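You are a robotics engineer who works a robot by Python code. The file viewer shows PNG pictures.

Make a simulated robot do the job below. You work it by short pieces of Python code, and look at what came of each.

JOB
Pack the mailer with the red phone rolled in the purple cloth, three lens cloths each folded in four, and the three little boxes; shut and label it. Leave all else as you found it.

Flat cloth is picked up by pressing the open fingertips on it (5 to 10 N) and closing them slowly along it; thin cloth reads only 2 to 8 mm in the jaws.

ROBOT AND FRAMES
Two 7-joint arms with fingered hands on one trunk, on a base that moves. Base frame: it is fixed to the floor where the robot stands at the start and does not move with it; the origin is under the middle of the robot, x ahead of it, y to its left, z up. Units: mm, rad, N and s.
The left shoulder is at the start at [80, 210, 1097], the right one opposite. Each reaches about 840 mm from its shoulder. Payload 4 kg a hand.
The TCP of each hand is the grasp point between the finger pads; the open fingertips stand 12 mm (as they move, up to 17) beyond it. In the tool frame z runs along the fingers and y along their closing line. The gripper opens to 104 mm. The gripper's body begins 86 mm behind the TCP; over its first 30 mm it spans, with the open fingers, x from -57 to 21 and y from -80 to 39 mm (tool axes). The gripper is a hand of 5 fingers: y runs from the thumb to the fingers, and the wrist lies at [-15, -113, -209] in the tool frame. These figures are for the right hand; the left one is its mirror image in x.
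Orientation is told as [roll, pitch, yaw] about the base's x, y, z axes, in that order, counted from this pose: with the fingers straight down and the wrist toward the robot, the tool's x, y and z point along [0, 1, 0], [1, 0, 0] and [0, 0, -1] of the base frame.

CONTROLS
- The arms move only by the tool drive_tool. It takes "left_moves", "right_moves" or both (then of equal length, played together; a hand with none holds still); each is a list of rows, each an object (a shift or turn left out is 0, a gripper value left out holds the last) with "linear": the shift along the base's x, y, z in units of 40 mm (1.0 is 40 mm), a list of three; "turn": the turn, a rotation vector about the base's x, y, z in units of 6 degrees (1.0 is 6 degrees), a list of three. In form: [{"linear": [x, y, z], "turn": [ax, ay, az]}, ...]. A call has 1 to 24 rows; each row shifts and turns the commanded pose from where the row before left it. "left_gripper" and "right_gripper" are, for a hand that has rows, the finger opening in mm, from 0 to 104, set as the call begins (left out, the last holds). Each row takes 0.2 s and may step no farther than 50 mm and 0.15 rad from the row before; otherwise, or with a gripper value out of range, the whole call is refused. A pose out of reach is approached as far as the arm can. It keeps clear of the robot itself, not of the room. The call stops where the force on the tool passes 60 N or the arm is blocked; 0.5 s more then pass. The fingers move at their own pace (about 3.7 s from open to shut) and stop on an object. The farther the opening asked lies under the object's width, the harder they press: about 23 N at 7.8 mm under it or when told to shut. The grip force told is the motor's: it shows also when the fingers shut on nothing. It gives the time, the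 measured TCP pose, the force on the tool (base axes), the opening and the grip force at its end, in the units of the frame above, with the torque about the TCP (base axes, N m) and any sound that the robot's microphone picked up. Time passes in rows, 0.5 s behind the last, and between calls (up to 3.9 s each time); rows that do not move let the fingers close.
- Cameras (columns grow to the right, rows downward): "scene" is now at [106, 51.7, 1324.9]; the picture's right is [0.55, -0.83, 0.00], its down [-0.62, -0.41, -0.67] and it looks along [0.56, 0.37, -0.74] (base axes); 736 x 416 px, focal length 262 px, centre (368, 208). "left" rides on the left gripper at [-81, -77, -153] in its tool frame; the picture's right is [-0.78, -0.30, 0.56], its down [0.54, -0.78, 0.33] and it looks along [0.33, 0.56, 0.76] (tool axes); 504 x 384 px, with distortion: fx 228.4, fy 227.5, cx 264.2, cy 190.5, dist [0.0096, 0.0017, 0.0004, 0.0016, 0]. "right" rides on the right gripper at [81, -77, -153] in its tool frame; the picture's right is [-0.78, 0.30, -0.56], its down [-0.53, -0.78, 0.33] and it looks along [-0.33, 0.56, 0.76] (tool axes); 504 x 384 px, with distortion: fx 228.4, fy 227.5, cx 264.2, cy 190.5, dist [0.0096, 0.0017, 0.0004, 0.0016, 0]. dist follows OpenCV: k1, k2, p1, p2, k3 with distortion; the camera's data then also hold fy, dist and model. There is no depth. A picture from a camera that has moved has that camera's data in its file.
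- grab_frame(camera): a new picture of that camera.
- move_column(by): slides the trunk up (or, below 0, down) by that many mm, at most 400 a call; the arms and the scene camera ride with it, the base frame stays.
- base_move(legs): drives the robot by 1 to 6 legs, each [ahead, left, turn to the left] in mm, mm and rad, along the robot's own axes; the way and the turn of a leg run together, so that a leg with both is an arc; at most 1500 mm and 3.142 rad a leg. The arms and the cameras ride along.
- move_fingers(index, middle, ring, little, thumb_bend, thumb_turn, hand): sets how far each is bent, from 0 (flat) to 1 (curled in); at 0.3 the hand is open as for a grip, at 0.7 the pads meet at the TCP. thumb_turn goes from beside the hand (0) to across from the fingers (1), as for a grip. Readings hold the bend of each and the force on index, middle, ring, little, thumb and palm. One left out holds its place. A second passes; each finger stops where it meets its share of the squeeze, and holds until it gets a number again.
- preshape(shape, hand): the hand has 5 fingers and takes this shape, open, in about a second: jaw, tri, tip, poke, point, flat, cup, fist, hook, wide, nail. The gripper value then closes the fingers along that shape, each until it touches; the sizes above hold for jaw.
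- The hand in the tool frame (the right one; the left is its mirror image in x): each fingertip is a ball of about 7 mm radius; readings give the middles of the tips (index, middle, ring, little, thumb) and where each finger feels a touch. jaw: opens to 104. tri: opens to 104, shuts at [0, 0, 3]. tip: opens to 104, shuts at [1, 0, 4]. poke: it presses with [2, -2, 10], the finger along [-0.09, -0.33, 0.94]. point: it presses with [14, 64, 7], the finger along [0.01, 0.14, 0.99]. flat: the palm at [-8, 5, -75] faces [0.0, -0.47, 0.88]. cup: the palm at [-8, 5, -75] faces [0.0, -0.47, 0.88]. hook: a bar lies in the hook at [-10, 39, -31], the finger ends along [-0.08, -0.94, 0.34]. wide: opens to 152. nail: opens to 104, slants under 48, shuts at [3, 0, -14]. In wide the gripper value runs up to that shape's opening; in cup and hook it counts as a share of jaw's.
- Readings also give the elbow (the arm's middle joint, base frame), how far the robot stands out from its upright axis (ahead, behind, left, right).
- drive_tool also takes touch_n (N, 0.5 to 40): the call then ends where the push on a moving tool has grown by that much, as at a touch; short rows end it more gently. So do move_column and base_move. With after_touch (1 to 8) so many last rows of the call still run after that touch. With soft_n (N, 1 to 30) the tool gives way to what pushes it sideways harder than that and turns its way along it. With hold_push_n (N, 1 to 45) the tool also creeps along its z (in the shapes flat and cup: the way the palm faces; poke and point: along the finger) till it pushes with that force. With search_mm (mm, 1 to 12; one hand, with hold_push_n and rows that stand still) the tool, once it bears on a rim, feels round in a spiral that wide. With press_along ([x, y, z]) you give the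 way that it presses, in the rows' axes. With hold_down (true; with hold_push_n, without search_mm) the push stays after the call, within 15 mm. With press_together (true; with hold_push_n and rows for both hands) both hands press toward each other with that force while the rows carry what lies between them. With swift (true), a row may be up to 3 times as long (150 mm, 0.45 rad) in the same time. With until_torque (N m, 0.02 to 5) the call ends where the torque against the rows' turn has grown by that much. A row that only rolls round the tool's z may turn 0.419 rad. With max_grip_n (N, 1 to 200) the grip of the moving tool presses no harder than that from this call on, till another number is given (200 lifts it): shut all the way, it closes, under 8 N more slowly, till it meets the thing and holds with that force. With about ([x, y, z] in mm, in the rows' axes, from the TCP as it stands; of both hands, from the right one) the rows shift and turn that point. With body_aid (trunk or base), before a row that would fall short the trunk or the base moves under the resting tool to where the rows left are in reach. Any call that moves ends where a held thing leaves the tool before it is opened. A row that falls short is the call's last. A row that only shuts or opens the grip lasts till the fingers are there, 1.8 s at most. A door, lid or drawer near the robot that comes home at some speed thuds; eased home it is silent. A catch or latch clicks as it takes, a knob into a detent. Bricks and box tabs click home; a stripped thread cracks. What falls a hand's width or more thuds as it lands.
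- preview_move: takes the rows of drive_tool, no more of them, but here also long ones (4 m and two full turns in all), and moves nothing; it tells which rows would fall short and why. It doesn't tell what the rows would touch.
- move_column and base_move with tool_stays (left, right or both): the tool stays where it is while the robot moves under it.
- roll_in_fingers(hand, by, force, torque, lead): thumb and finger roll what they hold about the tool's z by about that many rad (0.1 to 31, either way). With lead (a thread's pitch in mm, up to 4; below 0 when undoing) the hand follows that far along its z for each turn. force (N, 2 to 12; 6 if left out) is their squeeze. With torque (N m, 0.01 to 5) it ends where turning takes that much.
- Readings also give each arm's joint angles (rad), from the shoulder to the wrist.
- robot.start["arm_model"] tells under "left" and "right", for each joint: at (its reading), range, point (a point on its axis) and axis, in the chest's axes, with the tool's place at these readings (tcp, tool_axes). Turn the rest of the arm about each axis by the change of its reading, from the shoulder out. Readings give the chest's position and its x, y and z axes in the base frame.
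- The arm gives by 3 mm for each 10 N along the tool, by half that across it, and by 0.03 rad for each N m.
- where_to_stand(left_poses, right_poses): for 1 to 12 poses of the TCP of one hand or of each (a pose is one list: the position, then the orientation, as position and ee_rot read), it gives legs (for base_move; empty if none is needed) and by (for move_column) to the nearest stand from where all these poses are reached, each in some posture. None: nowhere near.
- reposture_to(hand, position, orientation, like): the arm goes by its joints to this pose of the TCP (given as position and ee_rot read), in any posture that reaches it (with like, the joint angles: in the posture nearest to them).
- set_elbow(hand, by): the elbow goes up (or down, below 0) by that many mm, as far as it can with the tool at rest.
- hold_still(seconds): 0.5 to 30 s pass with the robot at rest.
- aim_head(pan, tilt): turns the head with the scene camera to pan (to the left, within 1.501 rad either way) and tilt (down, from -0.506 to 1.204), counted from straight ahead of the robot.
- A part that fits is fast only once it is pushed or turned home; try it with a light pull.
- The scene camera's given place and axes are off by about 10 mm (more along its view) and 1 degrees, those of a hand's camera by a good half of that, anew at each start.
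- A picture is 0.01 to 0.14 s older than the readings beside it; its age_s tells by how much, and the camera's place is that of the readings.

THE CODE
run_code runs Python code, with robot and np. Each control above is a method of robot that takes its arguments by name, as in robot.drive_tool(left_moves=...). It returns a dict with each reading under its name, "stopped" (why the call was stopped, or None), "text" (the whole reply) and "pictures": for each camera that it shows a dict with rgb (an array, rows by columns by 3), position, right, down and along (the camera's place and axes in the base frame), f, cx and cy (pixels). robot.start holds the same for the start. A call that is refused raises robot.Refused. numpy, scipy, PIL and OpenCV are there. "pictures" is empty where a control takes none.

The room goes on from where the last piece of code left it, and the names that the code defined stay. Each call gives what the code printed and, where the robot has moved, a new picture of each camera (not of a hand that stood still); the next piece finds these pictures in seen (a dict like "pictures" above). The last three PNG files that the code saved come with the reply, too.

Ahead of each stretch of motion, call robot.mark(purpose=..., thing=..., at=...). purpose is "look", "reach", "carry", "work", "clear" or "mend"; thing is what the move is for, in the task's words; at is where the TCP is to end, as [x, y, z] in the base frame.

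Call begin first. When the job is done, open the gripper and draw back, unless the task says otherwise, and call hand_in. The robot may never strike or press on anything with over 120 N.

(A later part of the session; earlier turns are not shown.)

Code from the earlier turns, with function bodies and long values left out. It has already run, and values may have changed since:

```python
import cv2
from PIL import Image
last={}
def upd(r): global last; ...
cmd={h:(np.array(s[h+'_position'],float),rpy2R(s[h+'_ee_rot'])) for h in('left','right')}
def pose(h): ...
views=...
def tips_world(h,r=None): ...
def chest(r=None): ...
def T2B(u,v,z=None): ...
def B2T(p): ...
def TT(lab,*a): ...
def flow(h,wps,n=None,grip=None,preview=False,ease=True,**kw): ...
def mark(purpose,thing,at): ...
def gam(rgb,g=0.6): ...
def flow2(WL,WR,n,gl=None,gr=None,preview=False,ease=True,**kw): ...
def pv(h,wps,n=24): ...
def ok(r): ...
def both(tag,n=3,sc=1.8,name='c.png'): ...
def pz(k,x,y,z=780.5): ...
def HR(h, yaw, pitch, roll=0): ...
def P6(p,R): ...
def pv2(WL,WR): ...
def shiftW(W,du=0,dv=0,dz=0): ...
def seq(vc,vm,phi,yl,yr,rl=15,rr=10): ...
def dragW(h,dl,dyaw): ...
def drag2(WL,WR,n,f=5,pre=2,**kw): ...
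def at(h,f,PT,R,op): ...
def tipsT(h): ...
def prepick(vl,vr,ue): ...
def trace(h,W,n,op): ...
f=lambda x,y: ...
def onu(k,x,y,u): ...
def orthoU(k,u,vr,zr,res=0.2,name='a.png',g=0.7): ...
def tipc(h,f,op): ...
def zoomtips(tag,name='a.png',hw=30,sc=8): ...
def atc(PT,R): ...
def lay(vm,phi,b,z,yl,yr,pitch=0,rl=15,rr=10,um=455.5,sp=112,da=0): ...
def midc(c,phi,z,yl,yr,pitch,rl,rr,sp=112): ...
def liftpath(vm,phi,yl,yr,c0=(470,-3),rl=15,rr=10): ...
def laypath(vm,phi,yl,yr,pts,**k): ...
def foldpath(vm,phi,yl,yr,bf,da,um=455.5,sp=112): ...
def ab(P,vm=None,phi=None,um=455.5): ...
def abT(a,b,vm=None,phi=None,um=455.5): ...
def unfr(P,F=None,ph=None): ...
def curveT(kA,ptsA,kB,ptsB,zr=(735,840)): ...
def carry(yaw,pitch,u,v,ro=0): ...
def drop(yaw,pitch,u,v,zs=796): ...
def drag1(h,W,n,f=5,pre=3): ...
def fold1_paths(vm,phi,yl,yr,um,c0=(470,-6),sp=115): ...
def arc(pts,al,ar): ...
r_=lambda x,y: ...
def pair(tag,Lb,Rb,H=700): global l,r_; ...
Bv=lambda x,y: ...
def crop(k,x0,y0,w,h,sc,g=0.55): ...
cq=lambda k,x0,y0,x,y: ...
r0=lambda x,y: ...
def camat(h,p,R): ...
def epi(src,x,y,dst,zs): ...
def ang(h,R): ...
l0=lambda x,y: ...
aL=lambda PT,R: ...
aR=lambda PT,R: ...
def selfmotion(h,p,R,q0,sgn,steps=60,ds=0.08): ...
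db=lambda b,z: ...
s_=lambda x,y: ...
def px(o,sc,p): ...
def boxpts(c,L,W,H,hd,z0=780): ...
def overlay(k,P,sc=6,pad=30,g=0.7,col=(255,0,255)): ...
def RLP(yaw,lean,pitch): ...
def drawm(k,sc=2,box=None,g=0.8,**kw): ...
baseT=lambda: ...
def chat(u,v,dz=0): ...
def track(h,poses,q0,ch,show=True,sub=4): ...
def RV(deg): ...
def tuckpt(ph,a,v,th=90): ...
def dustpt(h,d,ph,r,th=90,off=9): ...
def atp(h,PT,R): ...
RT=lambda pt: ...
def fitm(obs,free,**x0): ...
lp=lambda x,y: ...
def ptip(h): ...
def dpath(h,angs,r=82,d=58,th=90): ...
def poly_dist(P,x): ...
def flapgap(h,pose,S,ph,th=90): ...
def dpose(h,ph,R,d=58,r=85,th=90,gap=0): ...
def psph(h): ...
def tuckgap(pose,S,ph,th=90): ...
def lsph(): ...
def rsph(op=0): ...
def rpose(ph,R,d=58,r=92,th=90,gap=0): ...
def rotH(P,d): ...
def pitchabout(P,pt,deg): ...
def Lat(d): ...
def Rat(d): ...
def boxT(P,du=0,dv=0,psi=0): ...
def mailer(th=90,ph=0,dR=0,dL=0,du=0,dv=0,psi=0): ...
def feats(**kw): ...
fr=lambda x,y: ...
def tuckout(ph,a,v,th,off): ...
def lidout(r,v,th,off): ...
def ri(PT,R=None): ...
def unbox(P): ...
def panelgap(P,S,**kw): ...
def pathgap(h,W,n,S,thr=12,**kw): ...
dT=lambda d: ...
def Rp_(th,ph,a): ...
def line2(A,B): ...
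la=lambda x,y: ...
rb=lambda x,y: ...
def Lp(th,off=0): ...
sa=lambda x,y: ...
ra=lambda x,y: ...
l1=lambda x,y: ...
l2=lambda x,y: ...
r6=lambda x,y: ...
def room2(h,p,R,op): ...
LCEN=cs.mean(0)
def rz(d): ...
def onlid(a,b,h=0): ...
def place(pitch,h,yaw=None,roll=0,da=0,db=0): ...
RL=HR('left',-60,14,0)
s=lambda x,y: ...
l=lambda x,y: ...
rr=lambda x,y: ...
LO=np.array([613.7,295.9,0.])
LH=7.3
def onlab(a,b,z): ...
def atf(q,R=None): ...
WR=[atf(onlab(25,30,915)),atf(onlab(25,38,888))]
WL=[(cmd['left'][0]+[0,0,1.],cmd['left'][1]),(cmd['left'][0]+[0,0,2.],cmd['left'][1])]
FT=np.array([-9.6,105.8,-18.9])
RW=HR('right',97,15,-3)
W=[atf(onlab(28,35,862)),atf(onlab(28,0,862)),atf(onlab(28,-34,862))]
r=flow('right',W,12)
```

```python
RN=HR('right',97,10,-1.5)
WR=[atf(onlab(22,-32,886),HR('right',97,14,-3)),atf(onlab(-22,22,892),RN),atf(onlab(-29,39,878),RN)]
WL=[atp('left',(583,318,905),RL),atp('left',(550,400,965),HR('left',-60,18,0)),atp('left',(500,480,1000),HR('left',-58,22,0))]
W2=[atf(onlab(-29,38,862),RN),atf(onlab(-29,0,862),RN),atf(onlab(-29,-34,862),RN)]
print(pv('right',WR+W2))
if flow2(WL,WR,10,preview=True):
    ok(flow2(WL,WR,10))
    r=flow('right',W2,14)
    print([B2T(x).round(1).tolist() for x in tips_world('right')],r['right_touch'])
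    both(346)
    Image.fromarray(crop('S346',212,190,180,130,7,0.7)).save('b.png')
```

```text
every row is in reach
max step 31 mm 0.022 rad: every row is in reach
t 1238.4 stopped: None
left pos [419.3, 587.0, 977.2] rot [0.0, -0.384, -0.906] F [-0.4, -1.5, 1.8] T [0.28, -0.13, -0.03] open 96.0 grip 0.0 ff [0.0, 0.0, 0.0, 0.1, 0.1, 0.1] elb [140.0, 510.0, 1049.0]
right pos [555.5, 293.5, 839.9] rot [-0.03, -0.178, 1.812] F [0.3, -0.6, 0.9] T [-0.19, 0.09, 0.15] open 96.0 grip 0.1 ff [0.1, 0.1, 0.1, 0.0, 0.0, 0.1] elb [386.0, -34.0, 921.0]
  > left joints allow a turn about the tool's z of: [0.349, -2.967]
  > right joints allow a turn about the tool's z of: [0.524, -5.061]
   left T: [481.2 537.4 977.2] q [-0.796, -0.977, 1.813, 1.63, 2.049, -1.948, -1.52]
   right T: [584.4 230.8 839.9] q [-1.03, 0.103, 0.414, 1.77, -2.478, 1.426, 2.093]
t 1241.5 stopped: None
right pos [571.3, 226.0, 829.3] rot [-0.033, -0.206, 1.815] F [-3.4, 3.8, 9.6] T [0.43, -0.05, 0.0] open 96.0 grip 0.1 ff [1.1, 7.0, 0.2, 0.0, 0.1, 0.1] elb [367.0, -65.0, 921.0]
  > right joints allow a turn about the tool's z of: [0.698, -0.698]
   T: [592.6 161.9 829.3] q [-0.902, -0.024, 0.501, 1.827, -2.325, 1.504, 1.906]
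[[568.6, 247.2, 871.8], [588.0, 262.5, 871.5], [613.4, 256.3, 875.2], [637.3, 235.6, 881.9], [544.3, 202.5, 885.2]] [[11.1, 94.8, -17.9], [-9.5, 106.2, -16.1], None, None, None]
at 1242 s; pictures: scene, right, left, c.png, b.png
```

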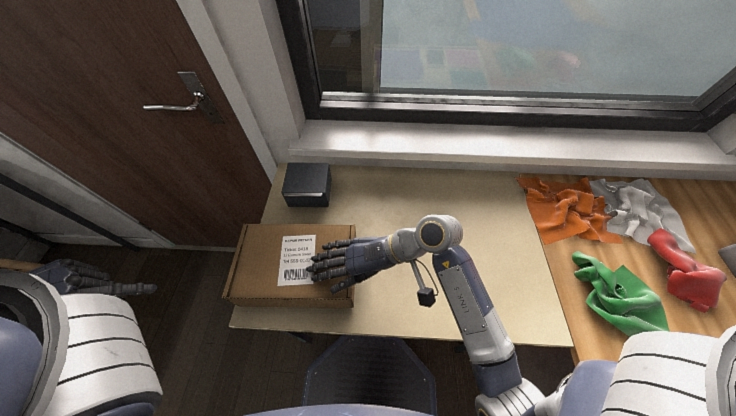

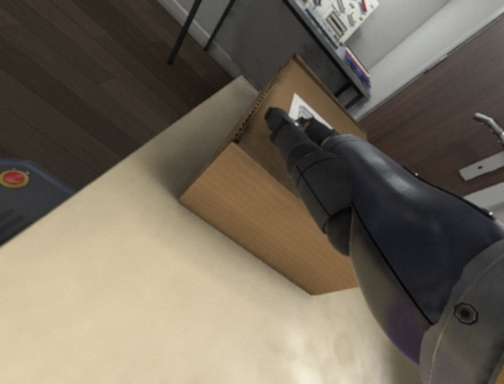

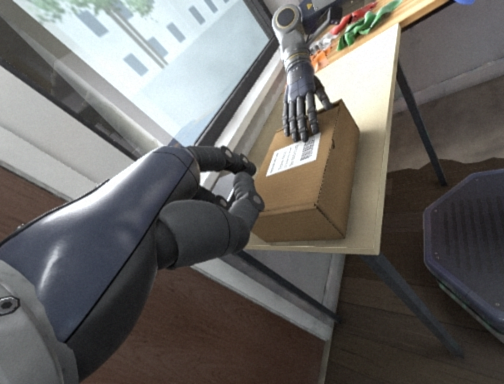

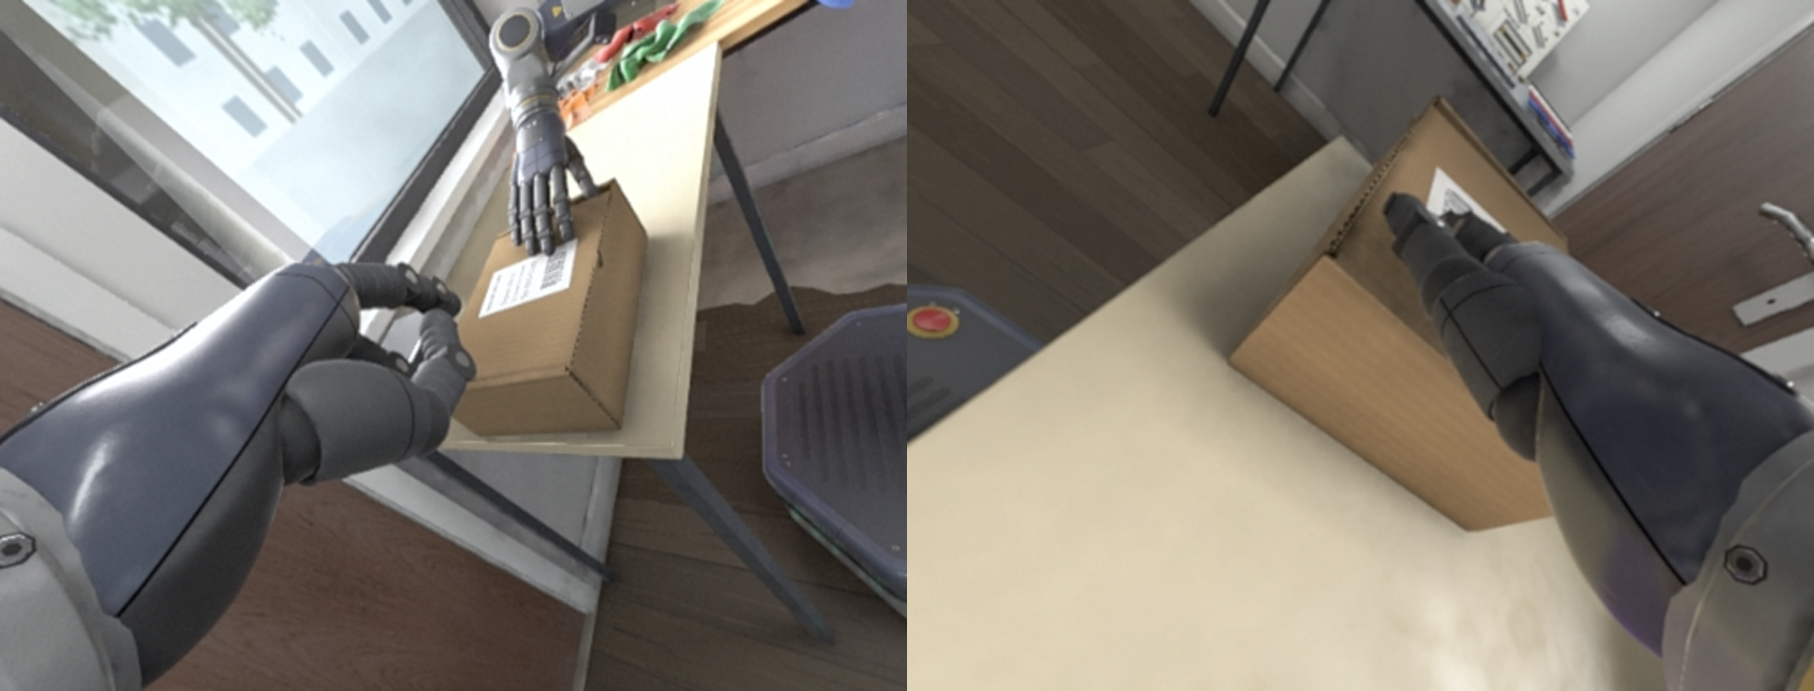

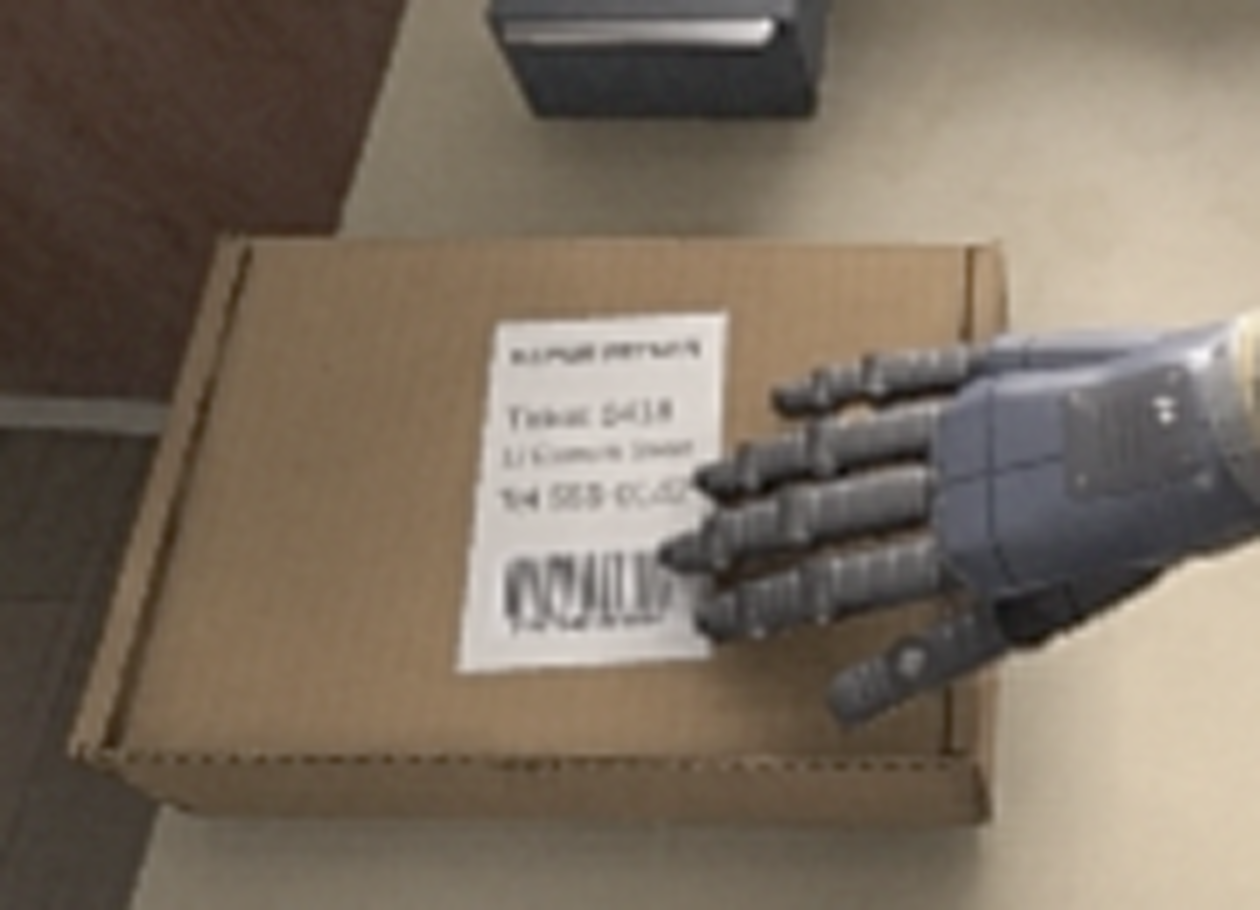

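```python
W=[atf((588,255,905),HR('right',96,12,-1)),atf((560,170,965),HR('right',88,20,0)),atf((520,90,1000),HR('right',78,26,0))]
track('right',[cmd['right']]+W,last['right_joint angles'],chest())
if flow('right',W,10,preview=True):
    mark('clear','label',W[-1][0])
    r=flow('right',W,10)
    both(347,n=6)
    Image.fromarray(crop('S347',212,190,180,130,7,0.7)).save('b.png')
```

```text
0 0.49 6 [-0.9 -0.   0.5  1.8 -2.4  1.5  1.9] [ 358. -103.  921.] [ 621.   12. 1011.]
    0 0.4 6 [-0.8  0.   0.5  1.9 -2.3  1.6  2. ] [363. -96. 921.] [ 617.    3. 1046.]
    0 0.36 4 [-0.8 -0.3  0.7  2.2 -2.   1.6  2. ] [ 290. -161.  942.] [ 556. -101. 1069.]
    0 0.22 4 [-0.5 -0.8  0.8  2.4 -1.5  1.4  1.8] [ 170. -192. 1029.] [ 467. -185. 1075.]
10 rows, max step 32 mm 0.059 rad: every row is in reach
t 1244.1 stopped: None
right pos [488.4, 61.6, 936.7] rot [0.002, -0.45, 1.471] F [-0.7, -1.0, 1.3] T [-0.21, 0.05, 0.06] open 96.0 grip 0.0 ff [0.1, 0.1, 0.0, 0.1, 0.1, 0.0] elb [190.0, -152.0, 1020.0]
  > right joints allow a turn about the tool's z of: [0.698, -1.571]
   T: [492.2   7.6 936.7] q [-0.433, -0.789, 0.75, 2.353, -1.548, 1.515, 1.747]
at 1244 s; pictures: scene, right, c.png, b.png
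```

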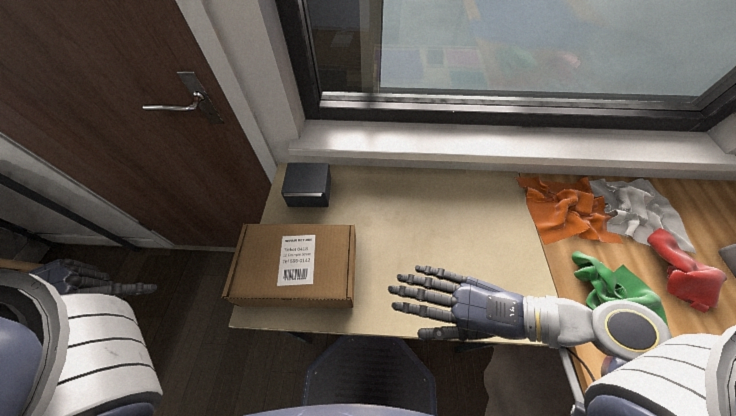

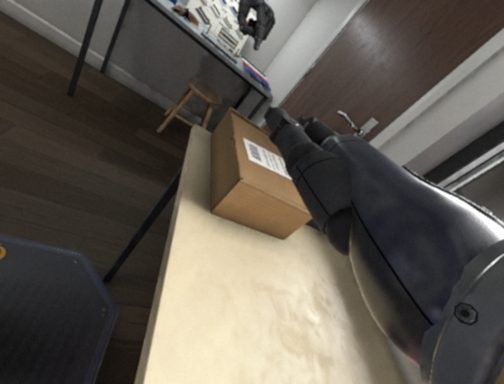

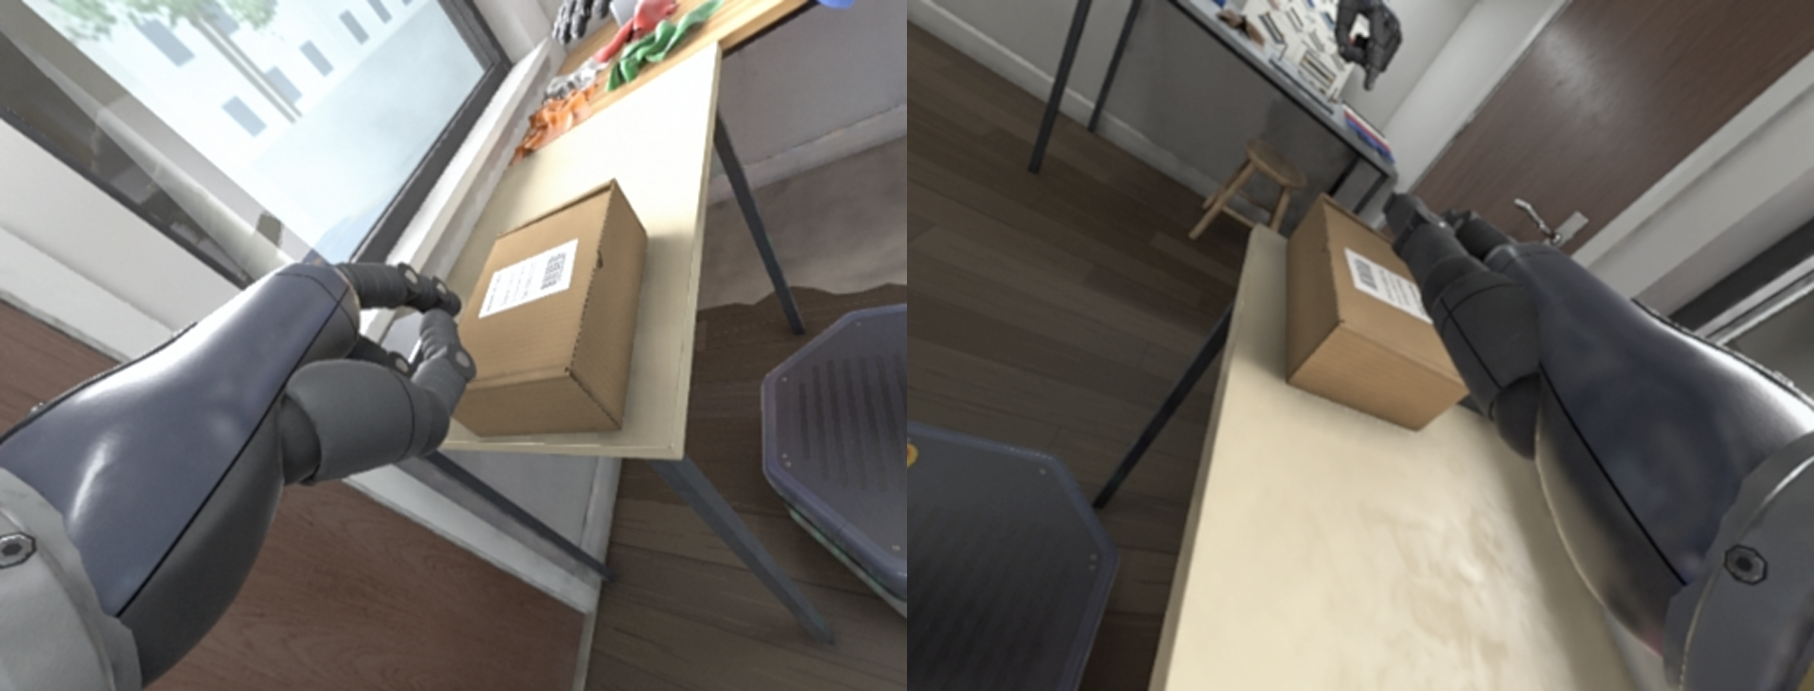

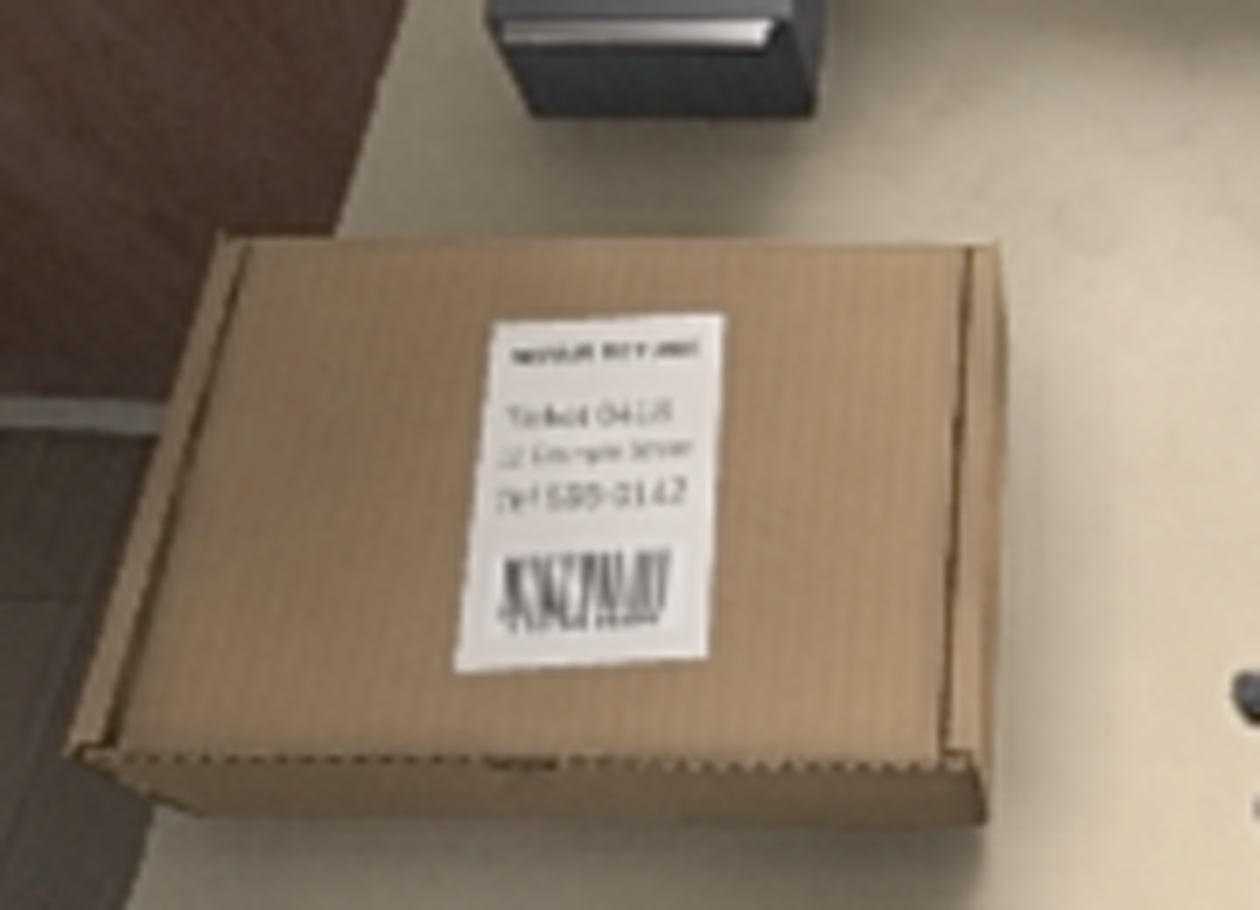

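```python
s=lambda x,y:('S347',*px((212,190),7,(x,y))); l=lambda x,y:('L347',*f(x,y)); rr=lambda x,y:('R347',*fr(x,y))
c4=np.array([B2T(TT('nl',s(455,672),l(569,287),rr(1345,248))),B2T(TT('nr',s(707,658),l(578,239),rr(1356,288))),B2T(TT('fr',s(724,314),l(495,272))),B2T(TT('fl',s(494,323),l(479,318)))])
print('centre',c4.mean(0),'lid centre',LCEN); d=c4[2]+c4[3]-c4[0]-c4[1]; print('heading',np.degrees(np.arctan2(d[1],d[0])),'slope',np.degrees(np.arctan2(d[2],np.hypot(d[0],d[1]))))
Image.fromarray(np.hstack([crop('L347',245,90,125,160,6,0.8),crop('R347',195,95,125,160,6,0.6)])).save('a.png')
Image.fromarray(np.vstack([cv2.resize(gam(robot.start['pictures']['scene']['rgb'],0.8),None,fx=1.8,fy=1.8,interpolation=cv2.INTER_CUBIC),cv2.resize(gam(views['S347'][1]['rgb'],0.8),None,fx=1.8,fy=1.8,interpolation=cv2.INTER_CUBIC)])).save('b.png')
```

```text
nl [551.2 326.5 865.9] [0.5, 0.6, 1.0]
nr [560.3 251.1 865.2] [0.6, 0.4, 0.9]
fr [672.9 263.9 869.9] [0.3, 0.3]
fl [665.3 340.7 868.9] [0.6, 0.6]
centre [612.4 295.6 867.5] lid centre [613.5 304.2 868.6]
heading 6.7815620897957025 slope 1.944949865762589
at 1244 s; pictures: a.png, b.png
```

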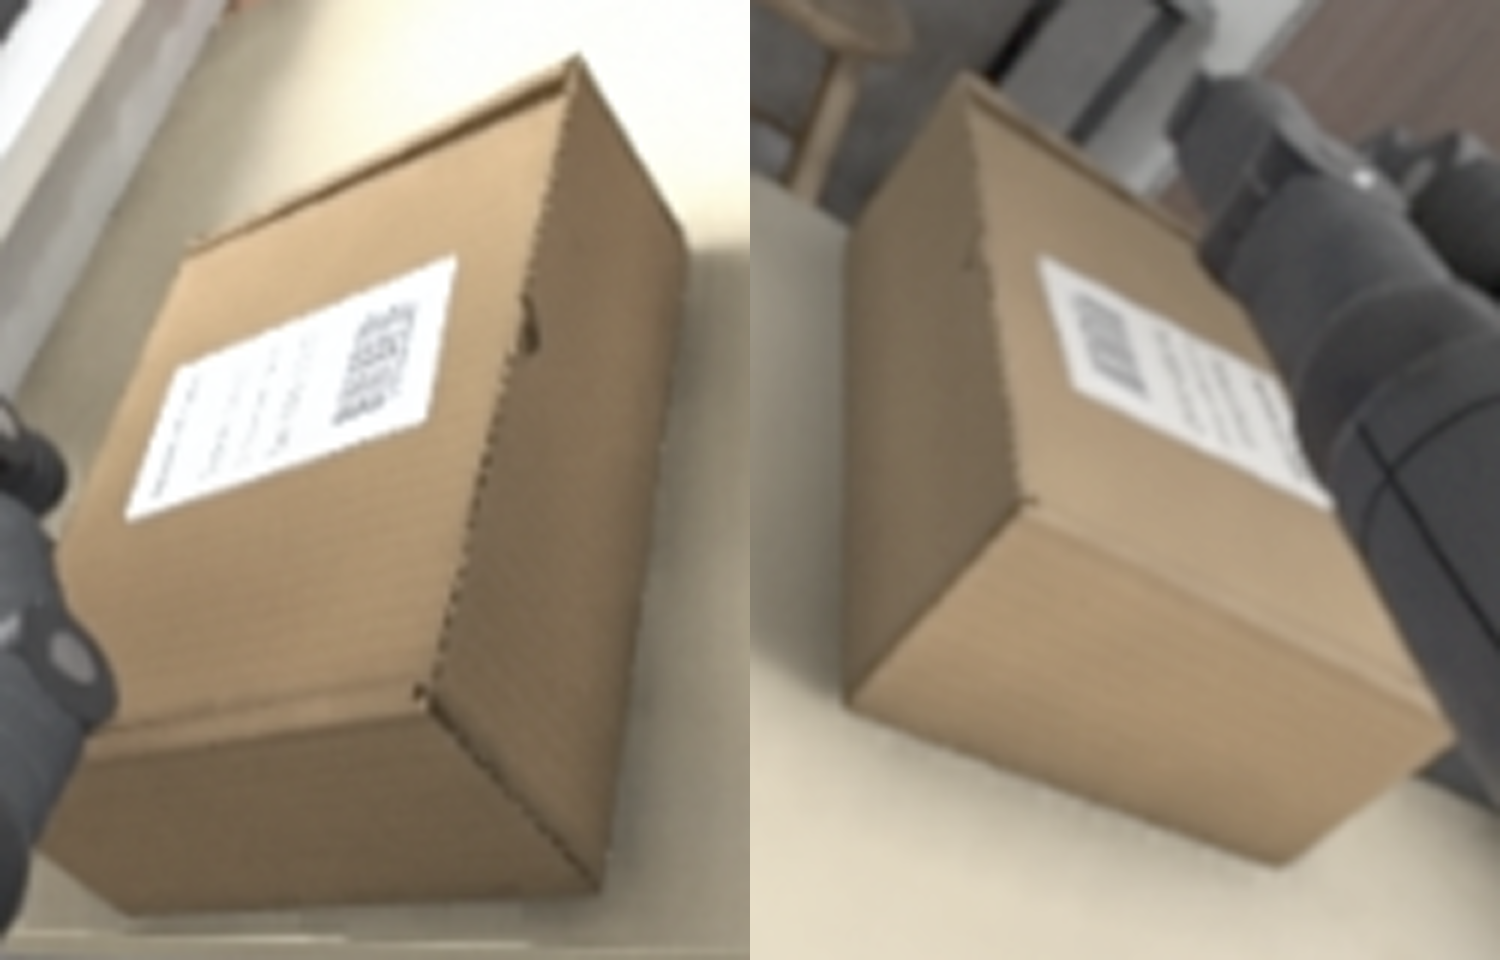

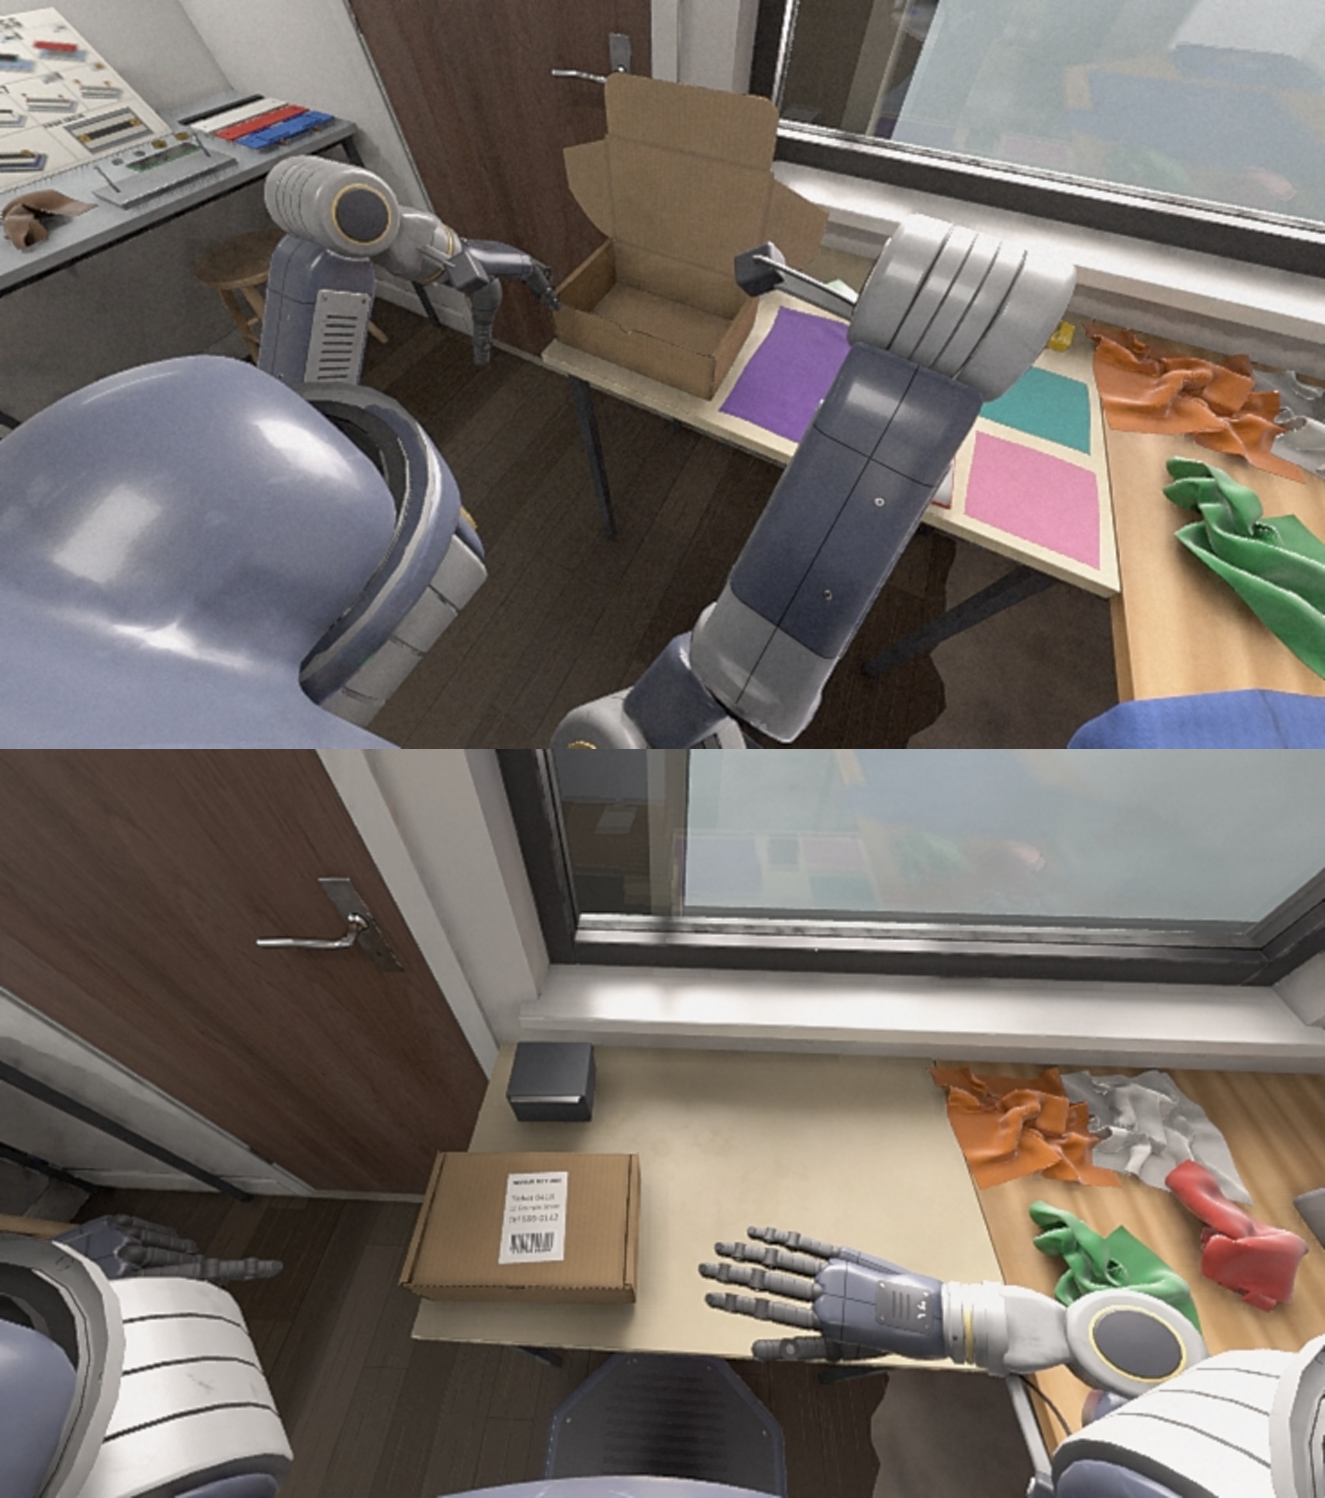

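```python
mark('clear','mailer',pose('left')[0])
r=upd(robot.preshape(shape='jaw',hand='left')); print(r['stopped'],r['left_opening'],r['left_finger forces'],r['right_finger forces'])
both(348)
Image.fromarray(crop('S348',205,150,200,190,5,0.7)).save('b.png')
```

```text
None 91.3 [0.0, 0.2, 0.0, 0.1, 0.0, 0.1] [0.1, 0.0, 0.0, 0.0, 0.0, 0.0]
at 1246 s; pictures: scene, c.png, b.png
```

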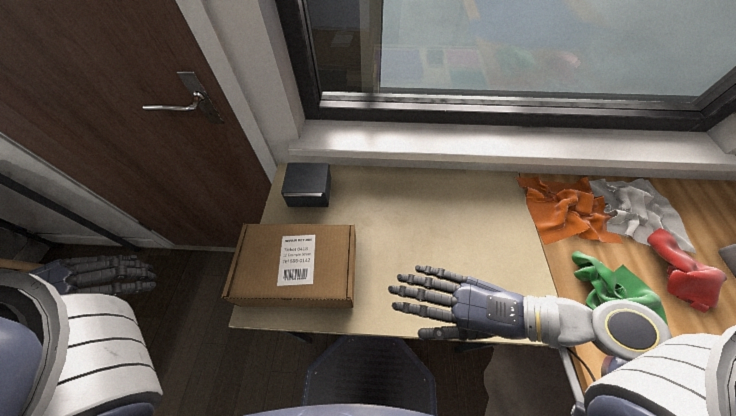

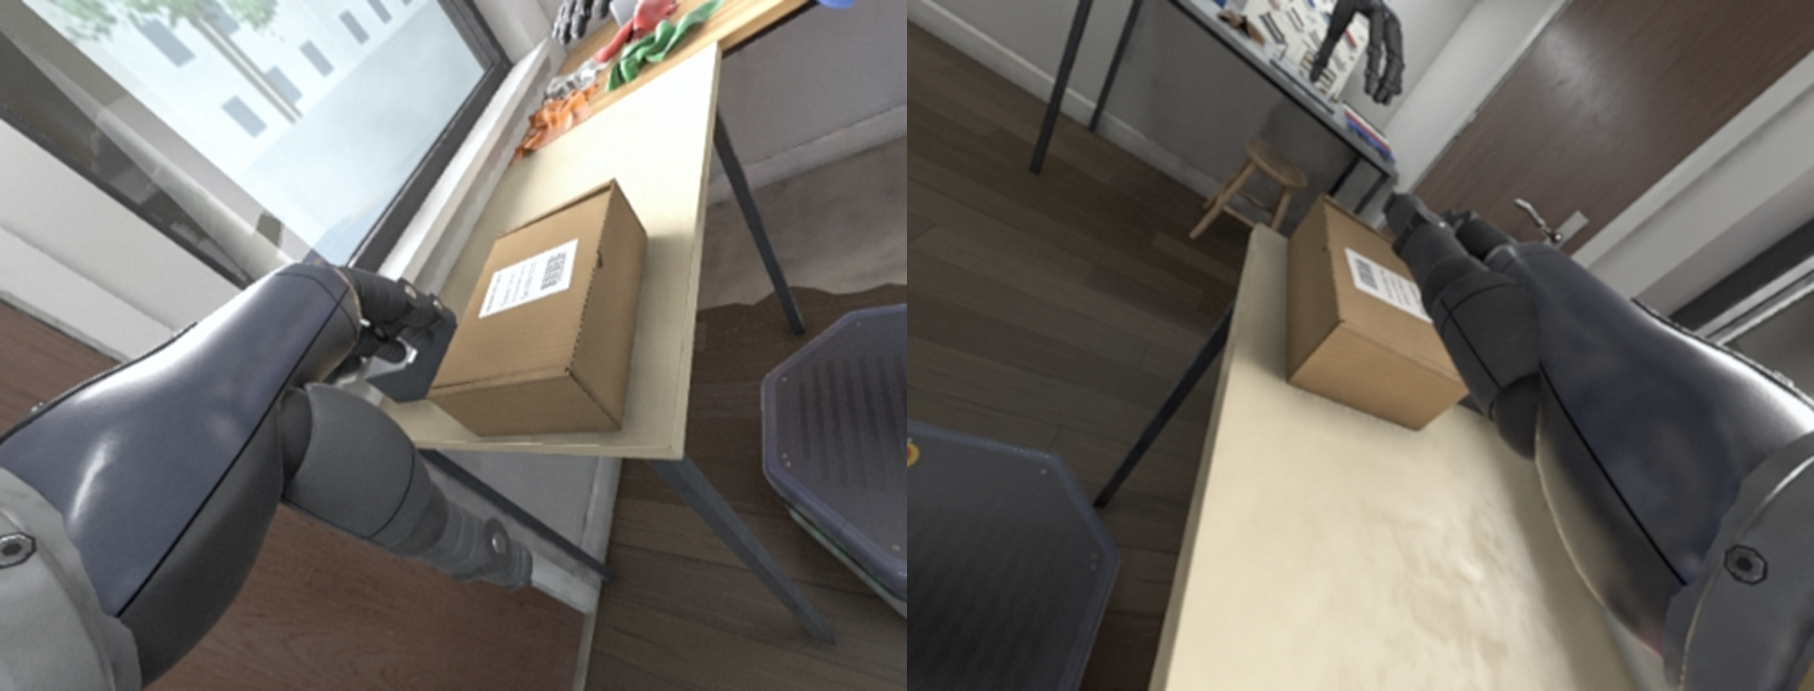

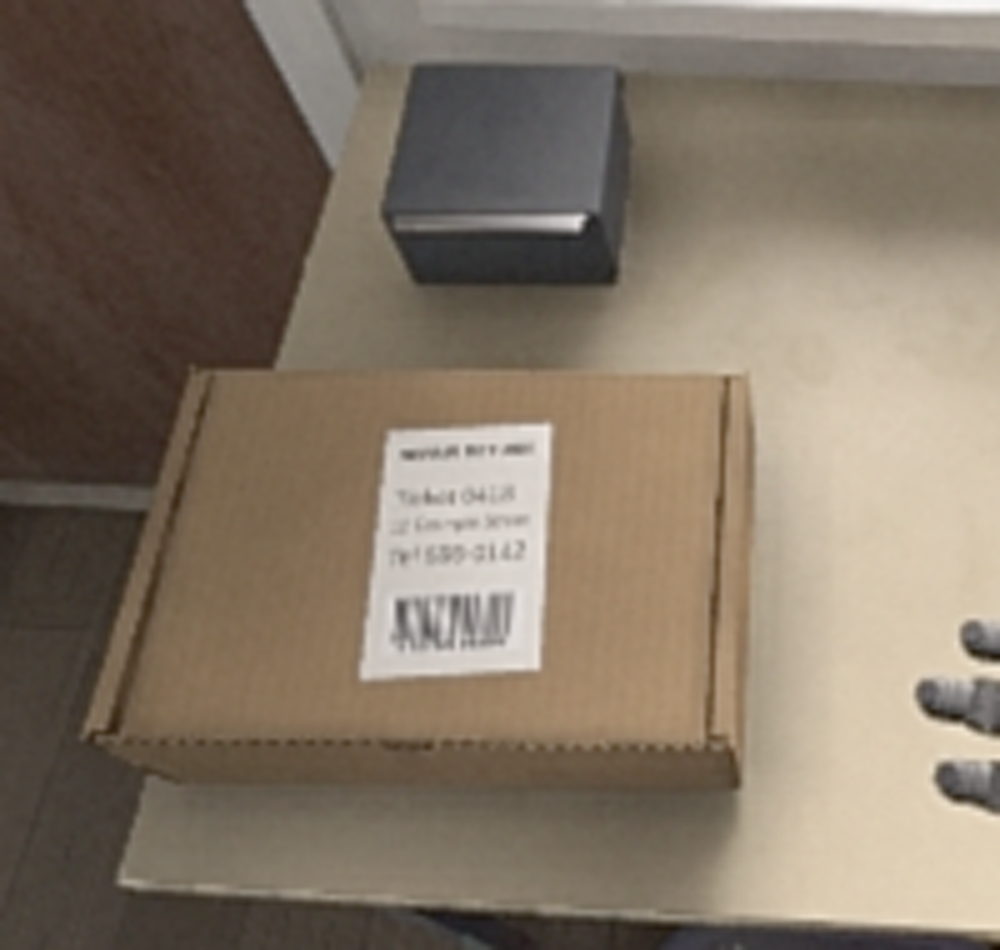

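Request:
hand_in()

```text
Handed in.
```

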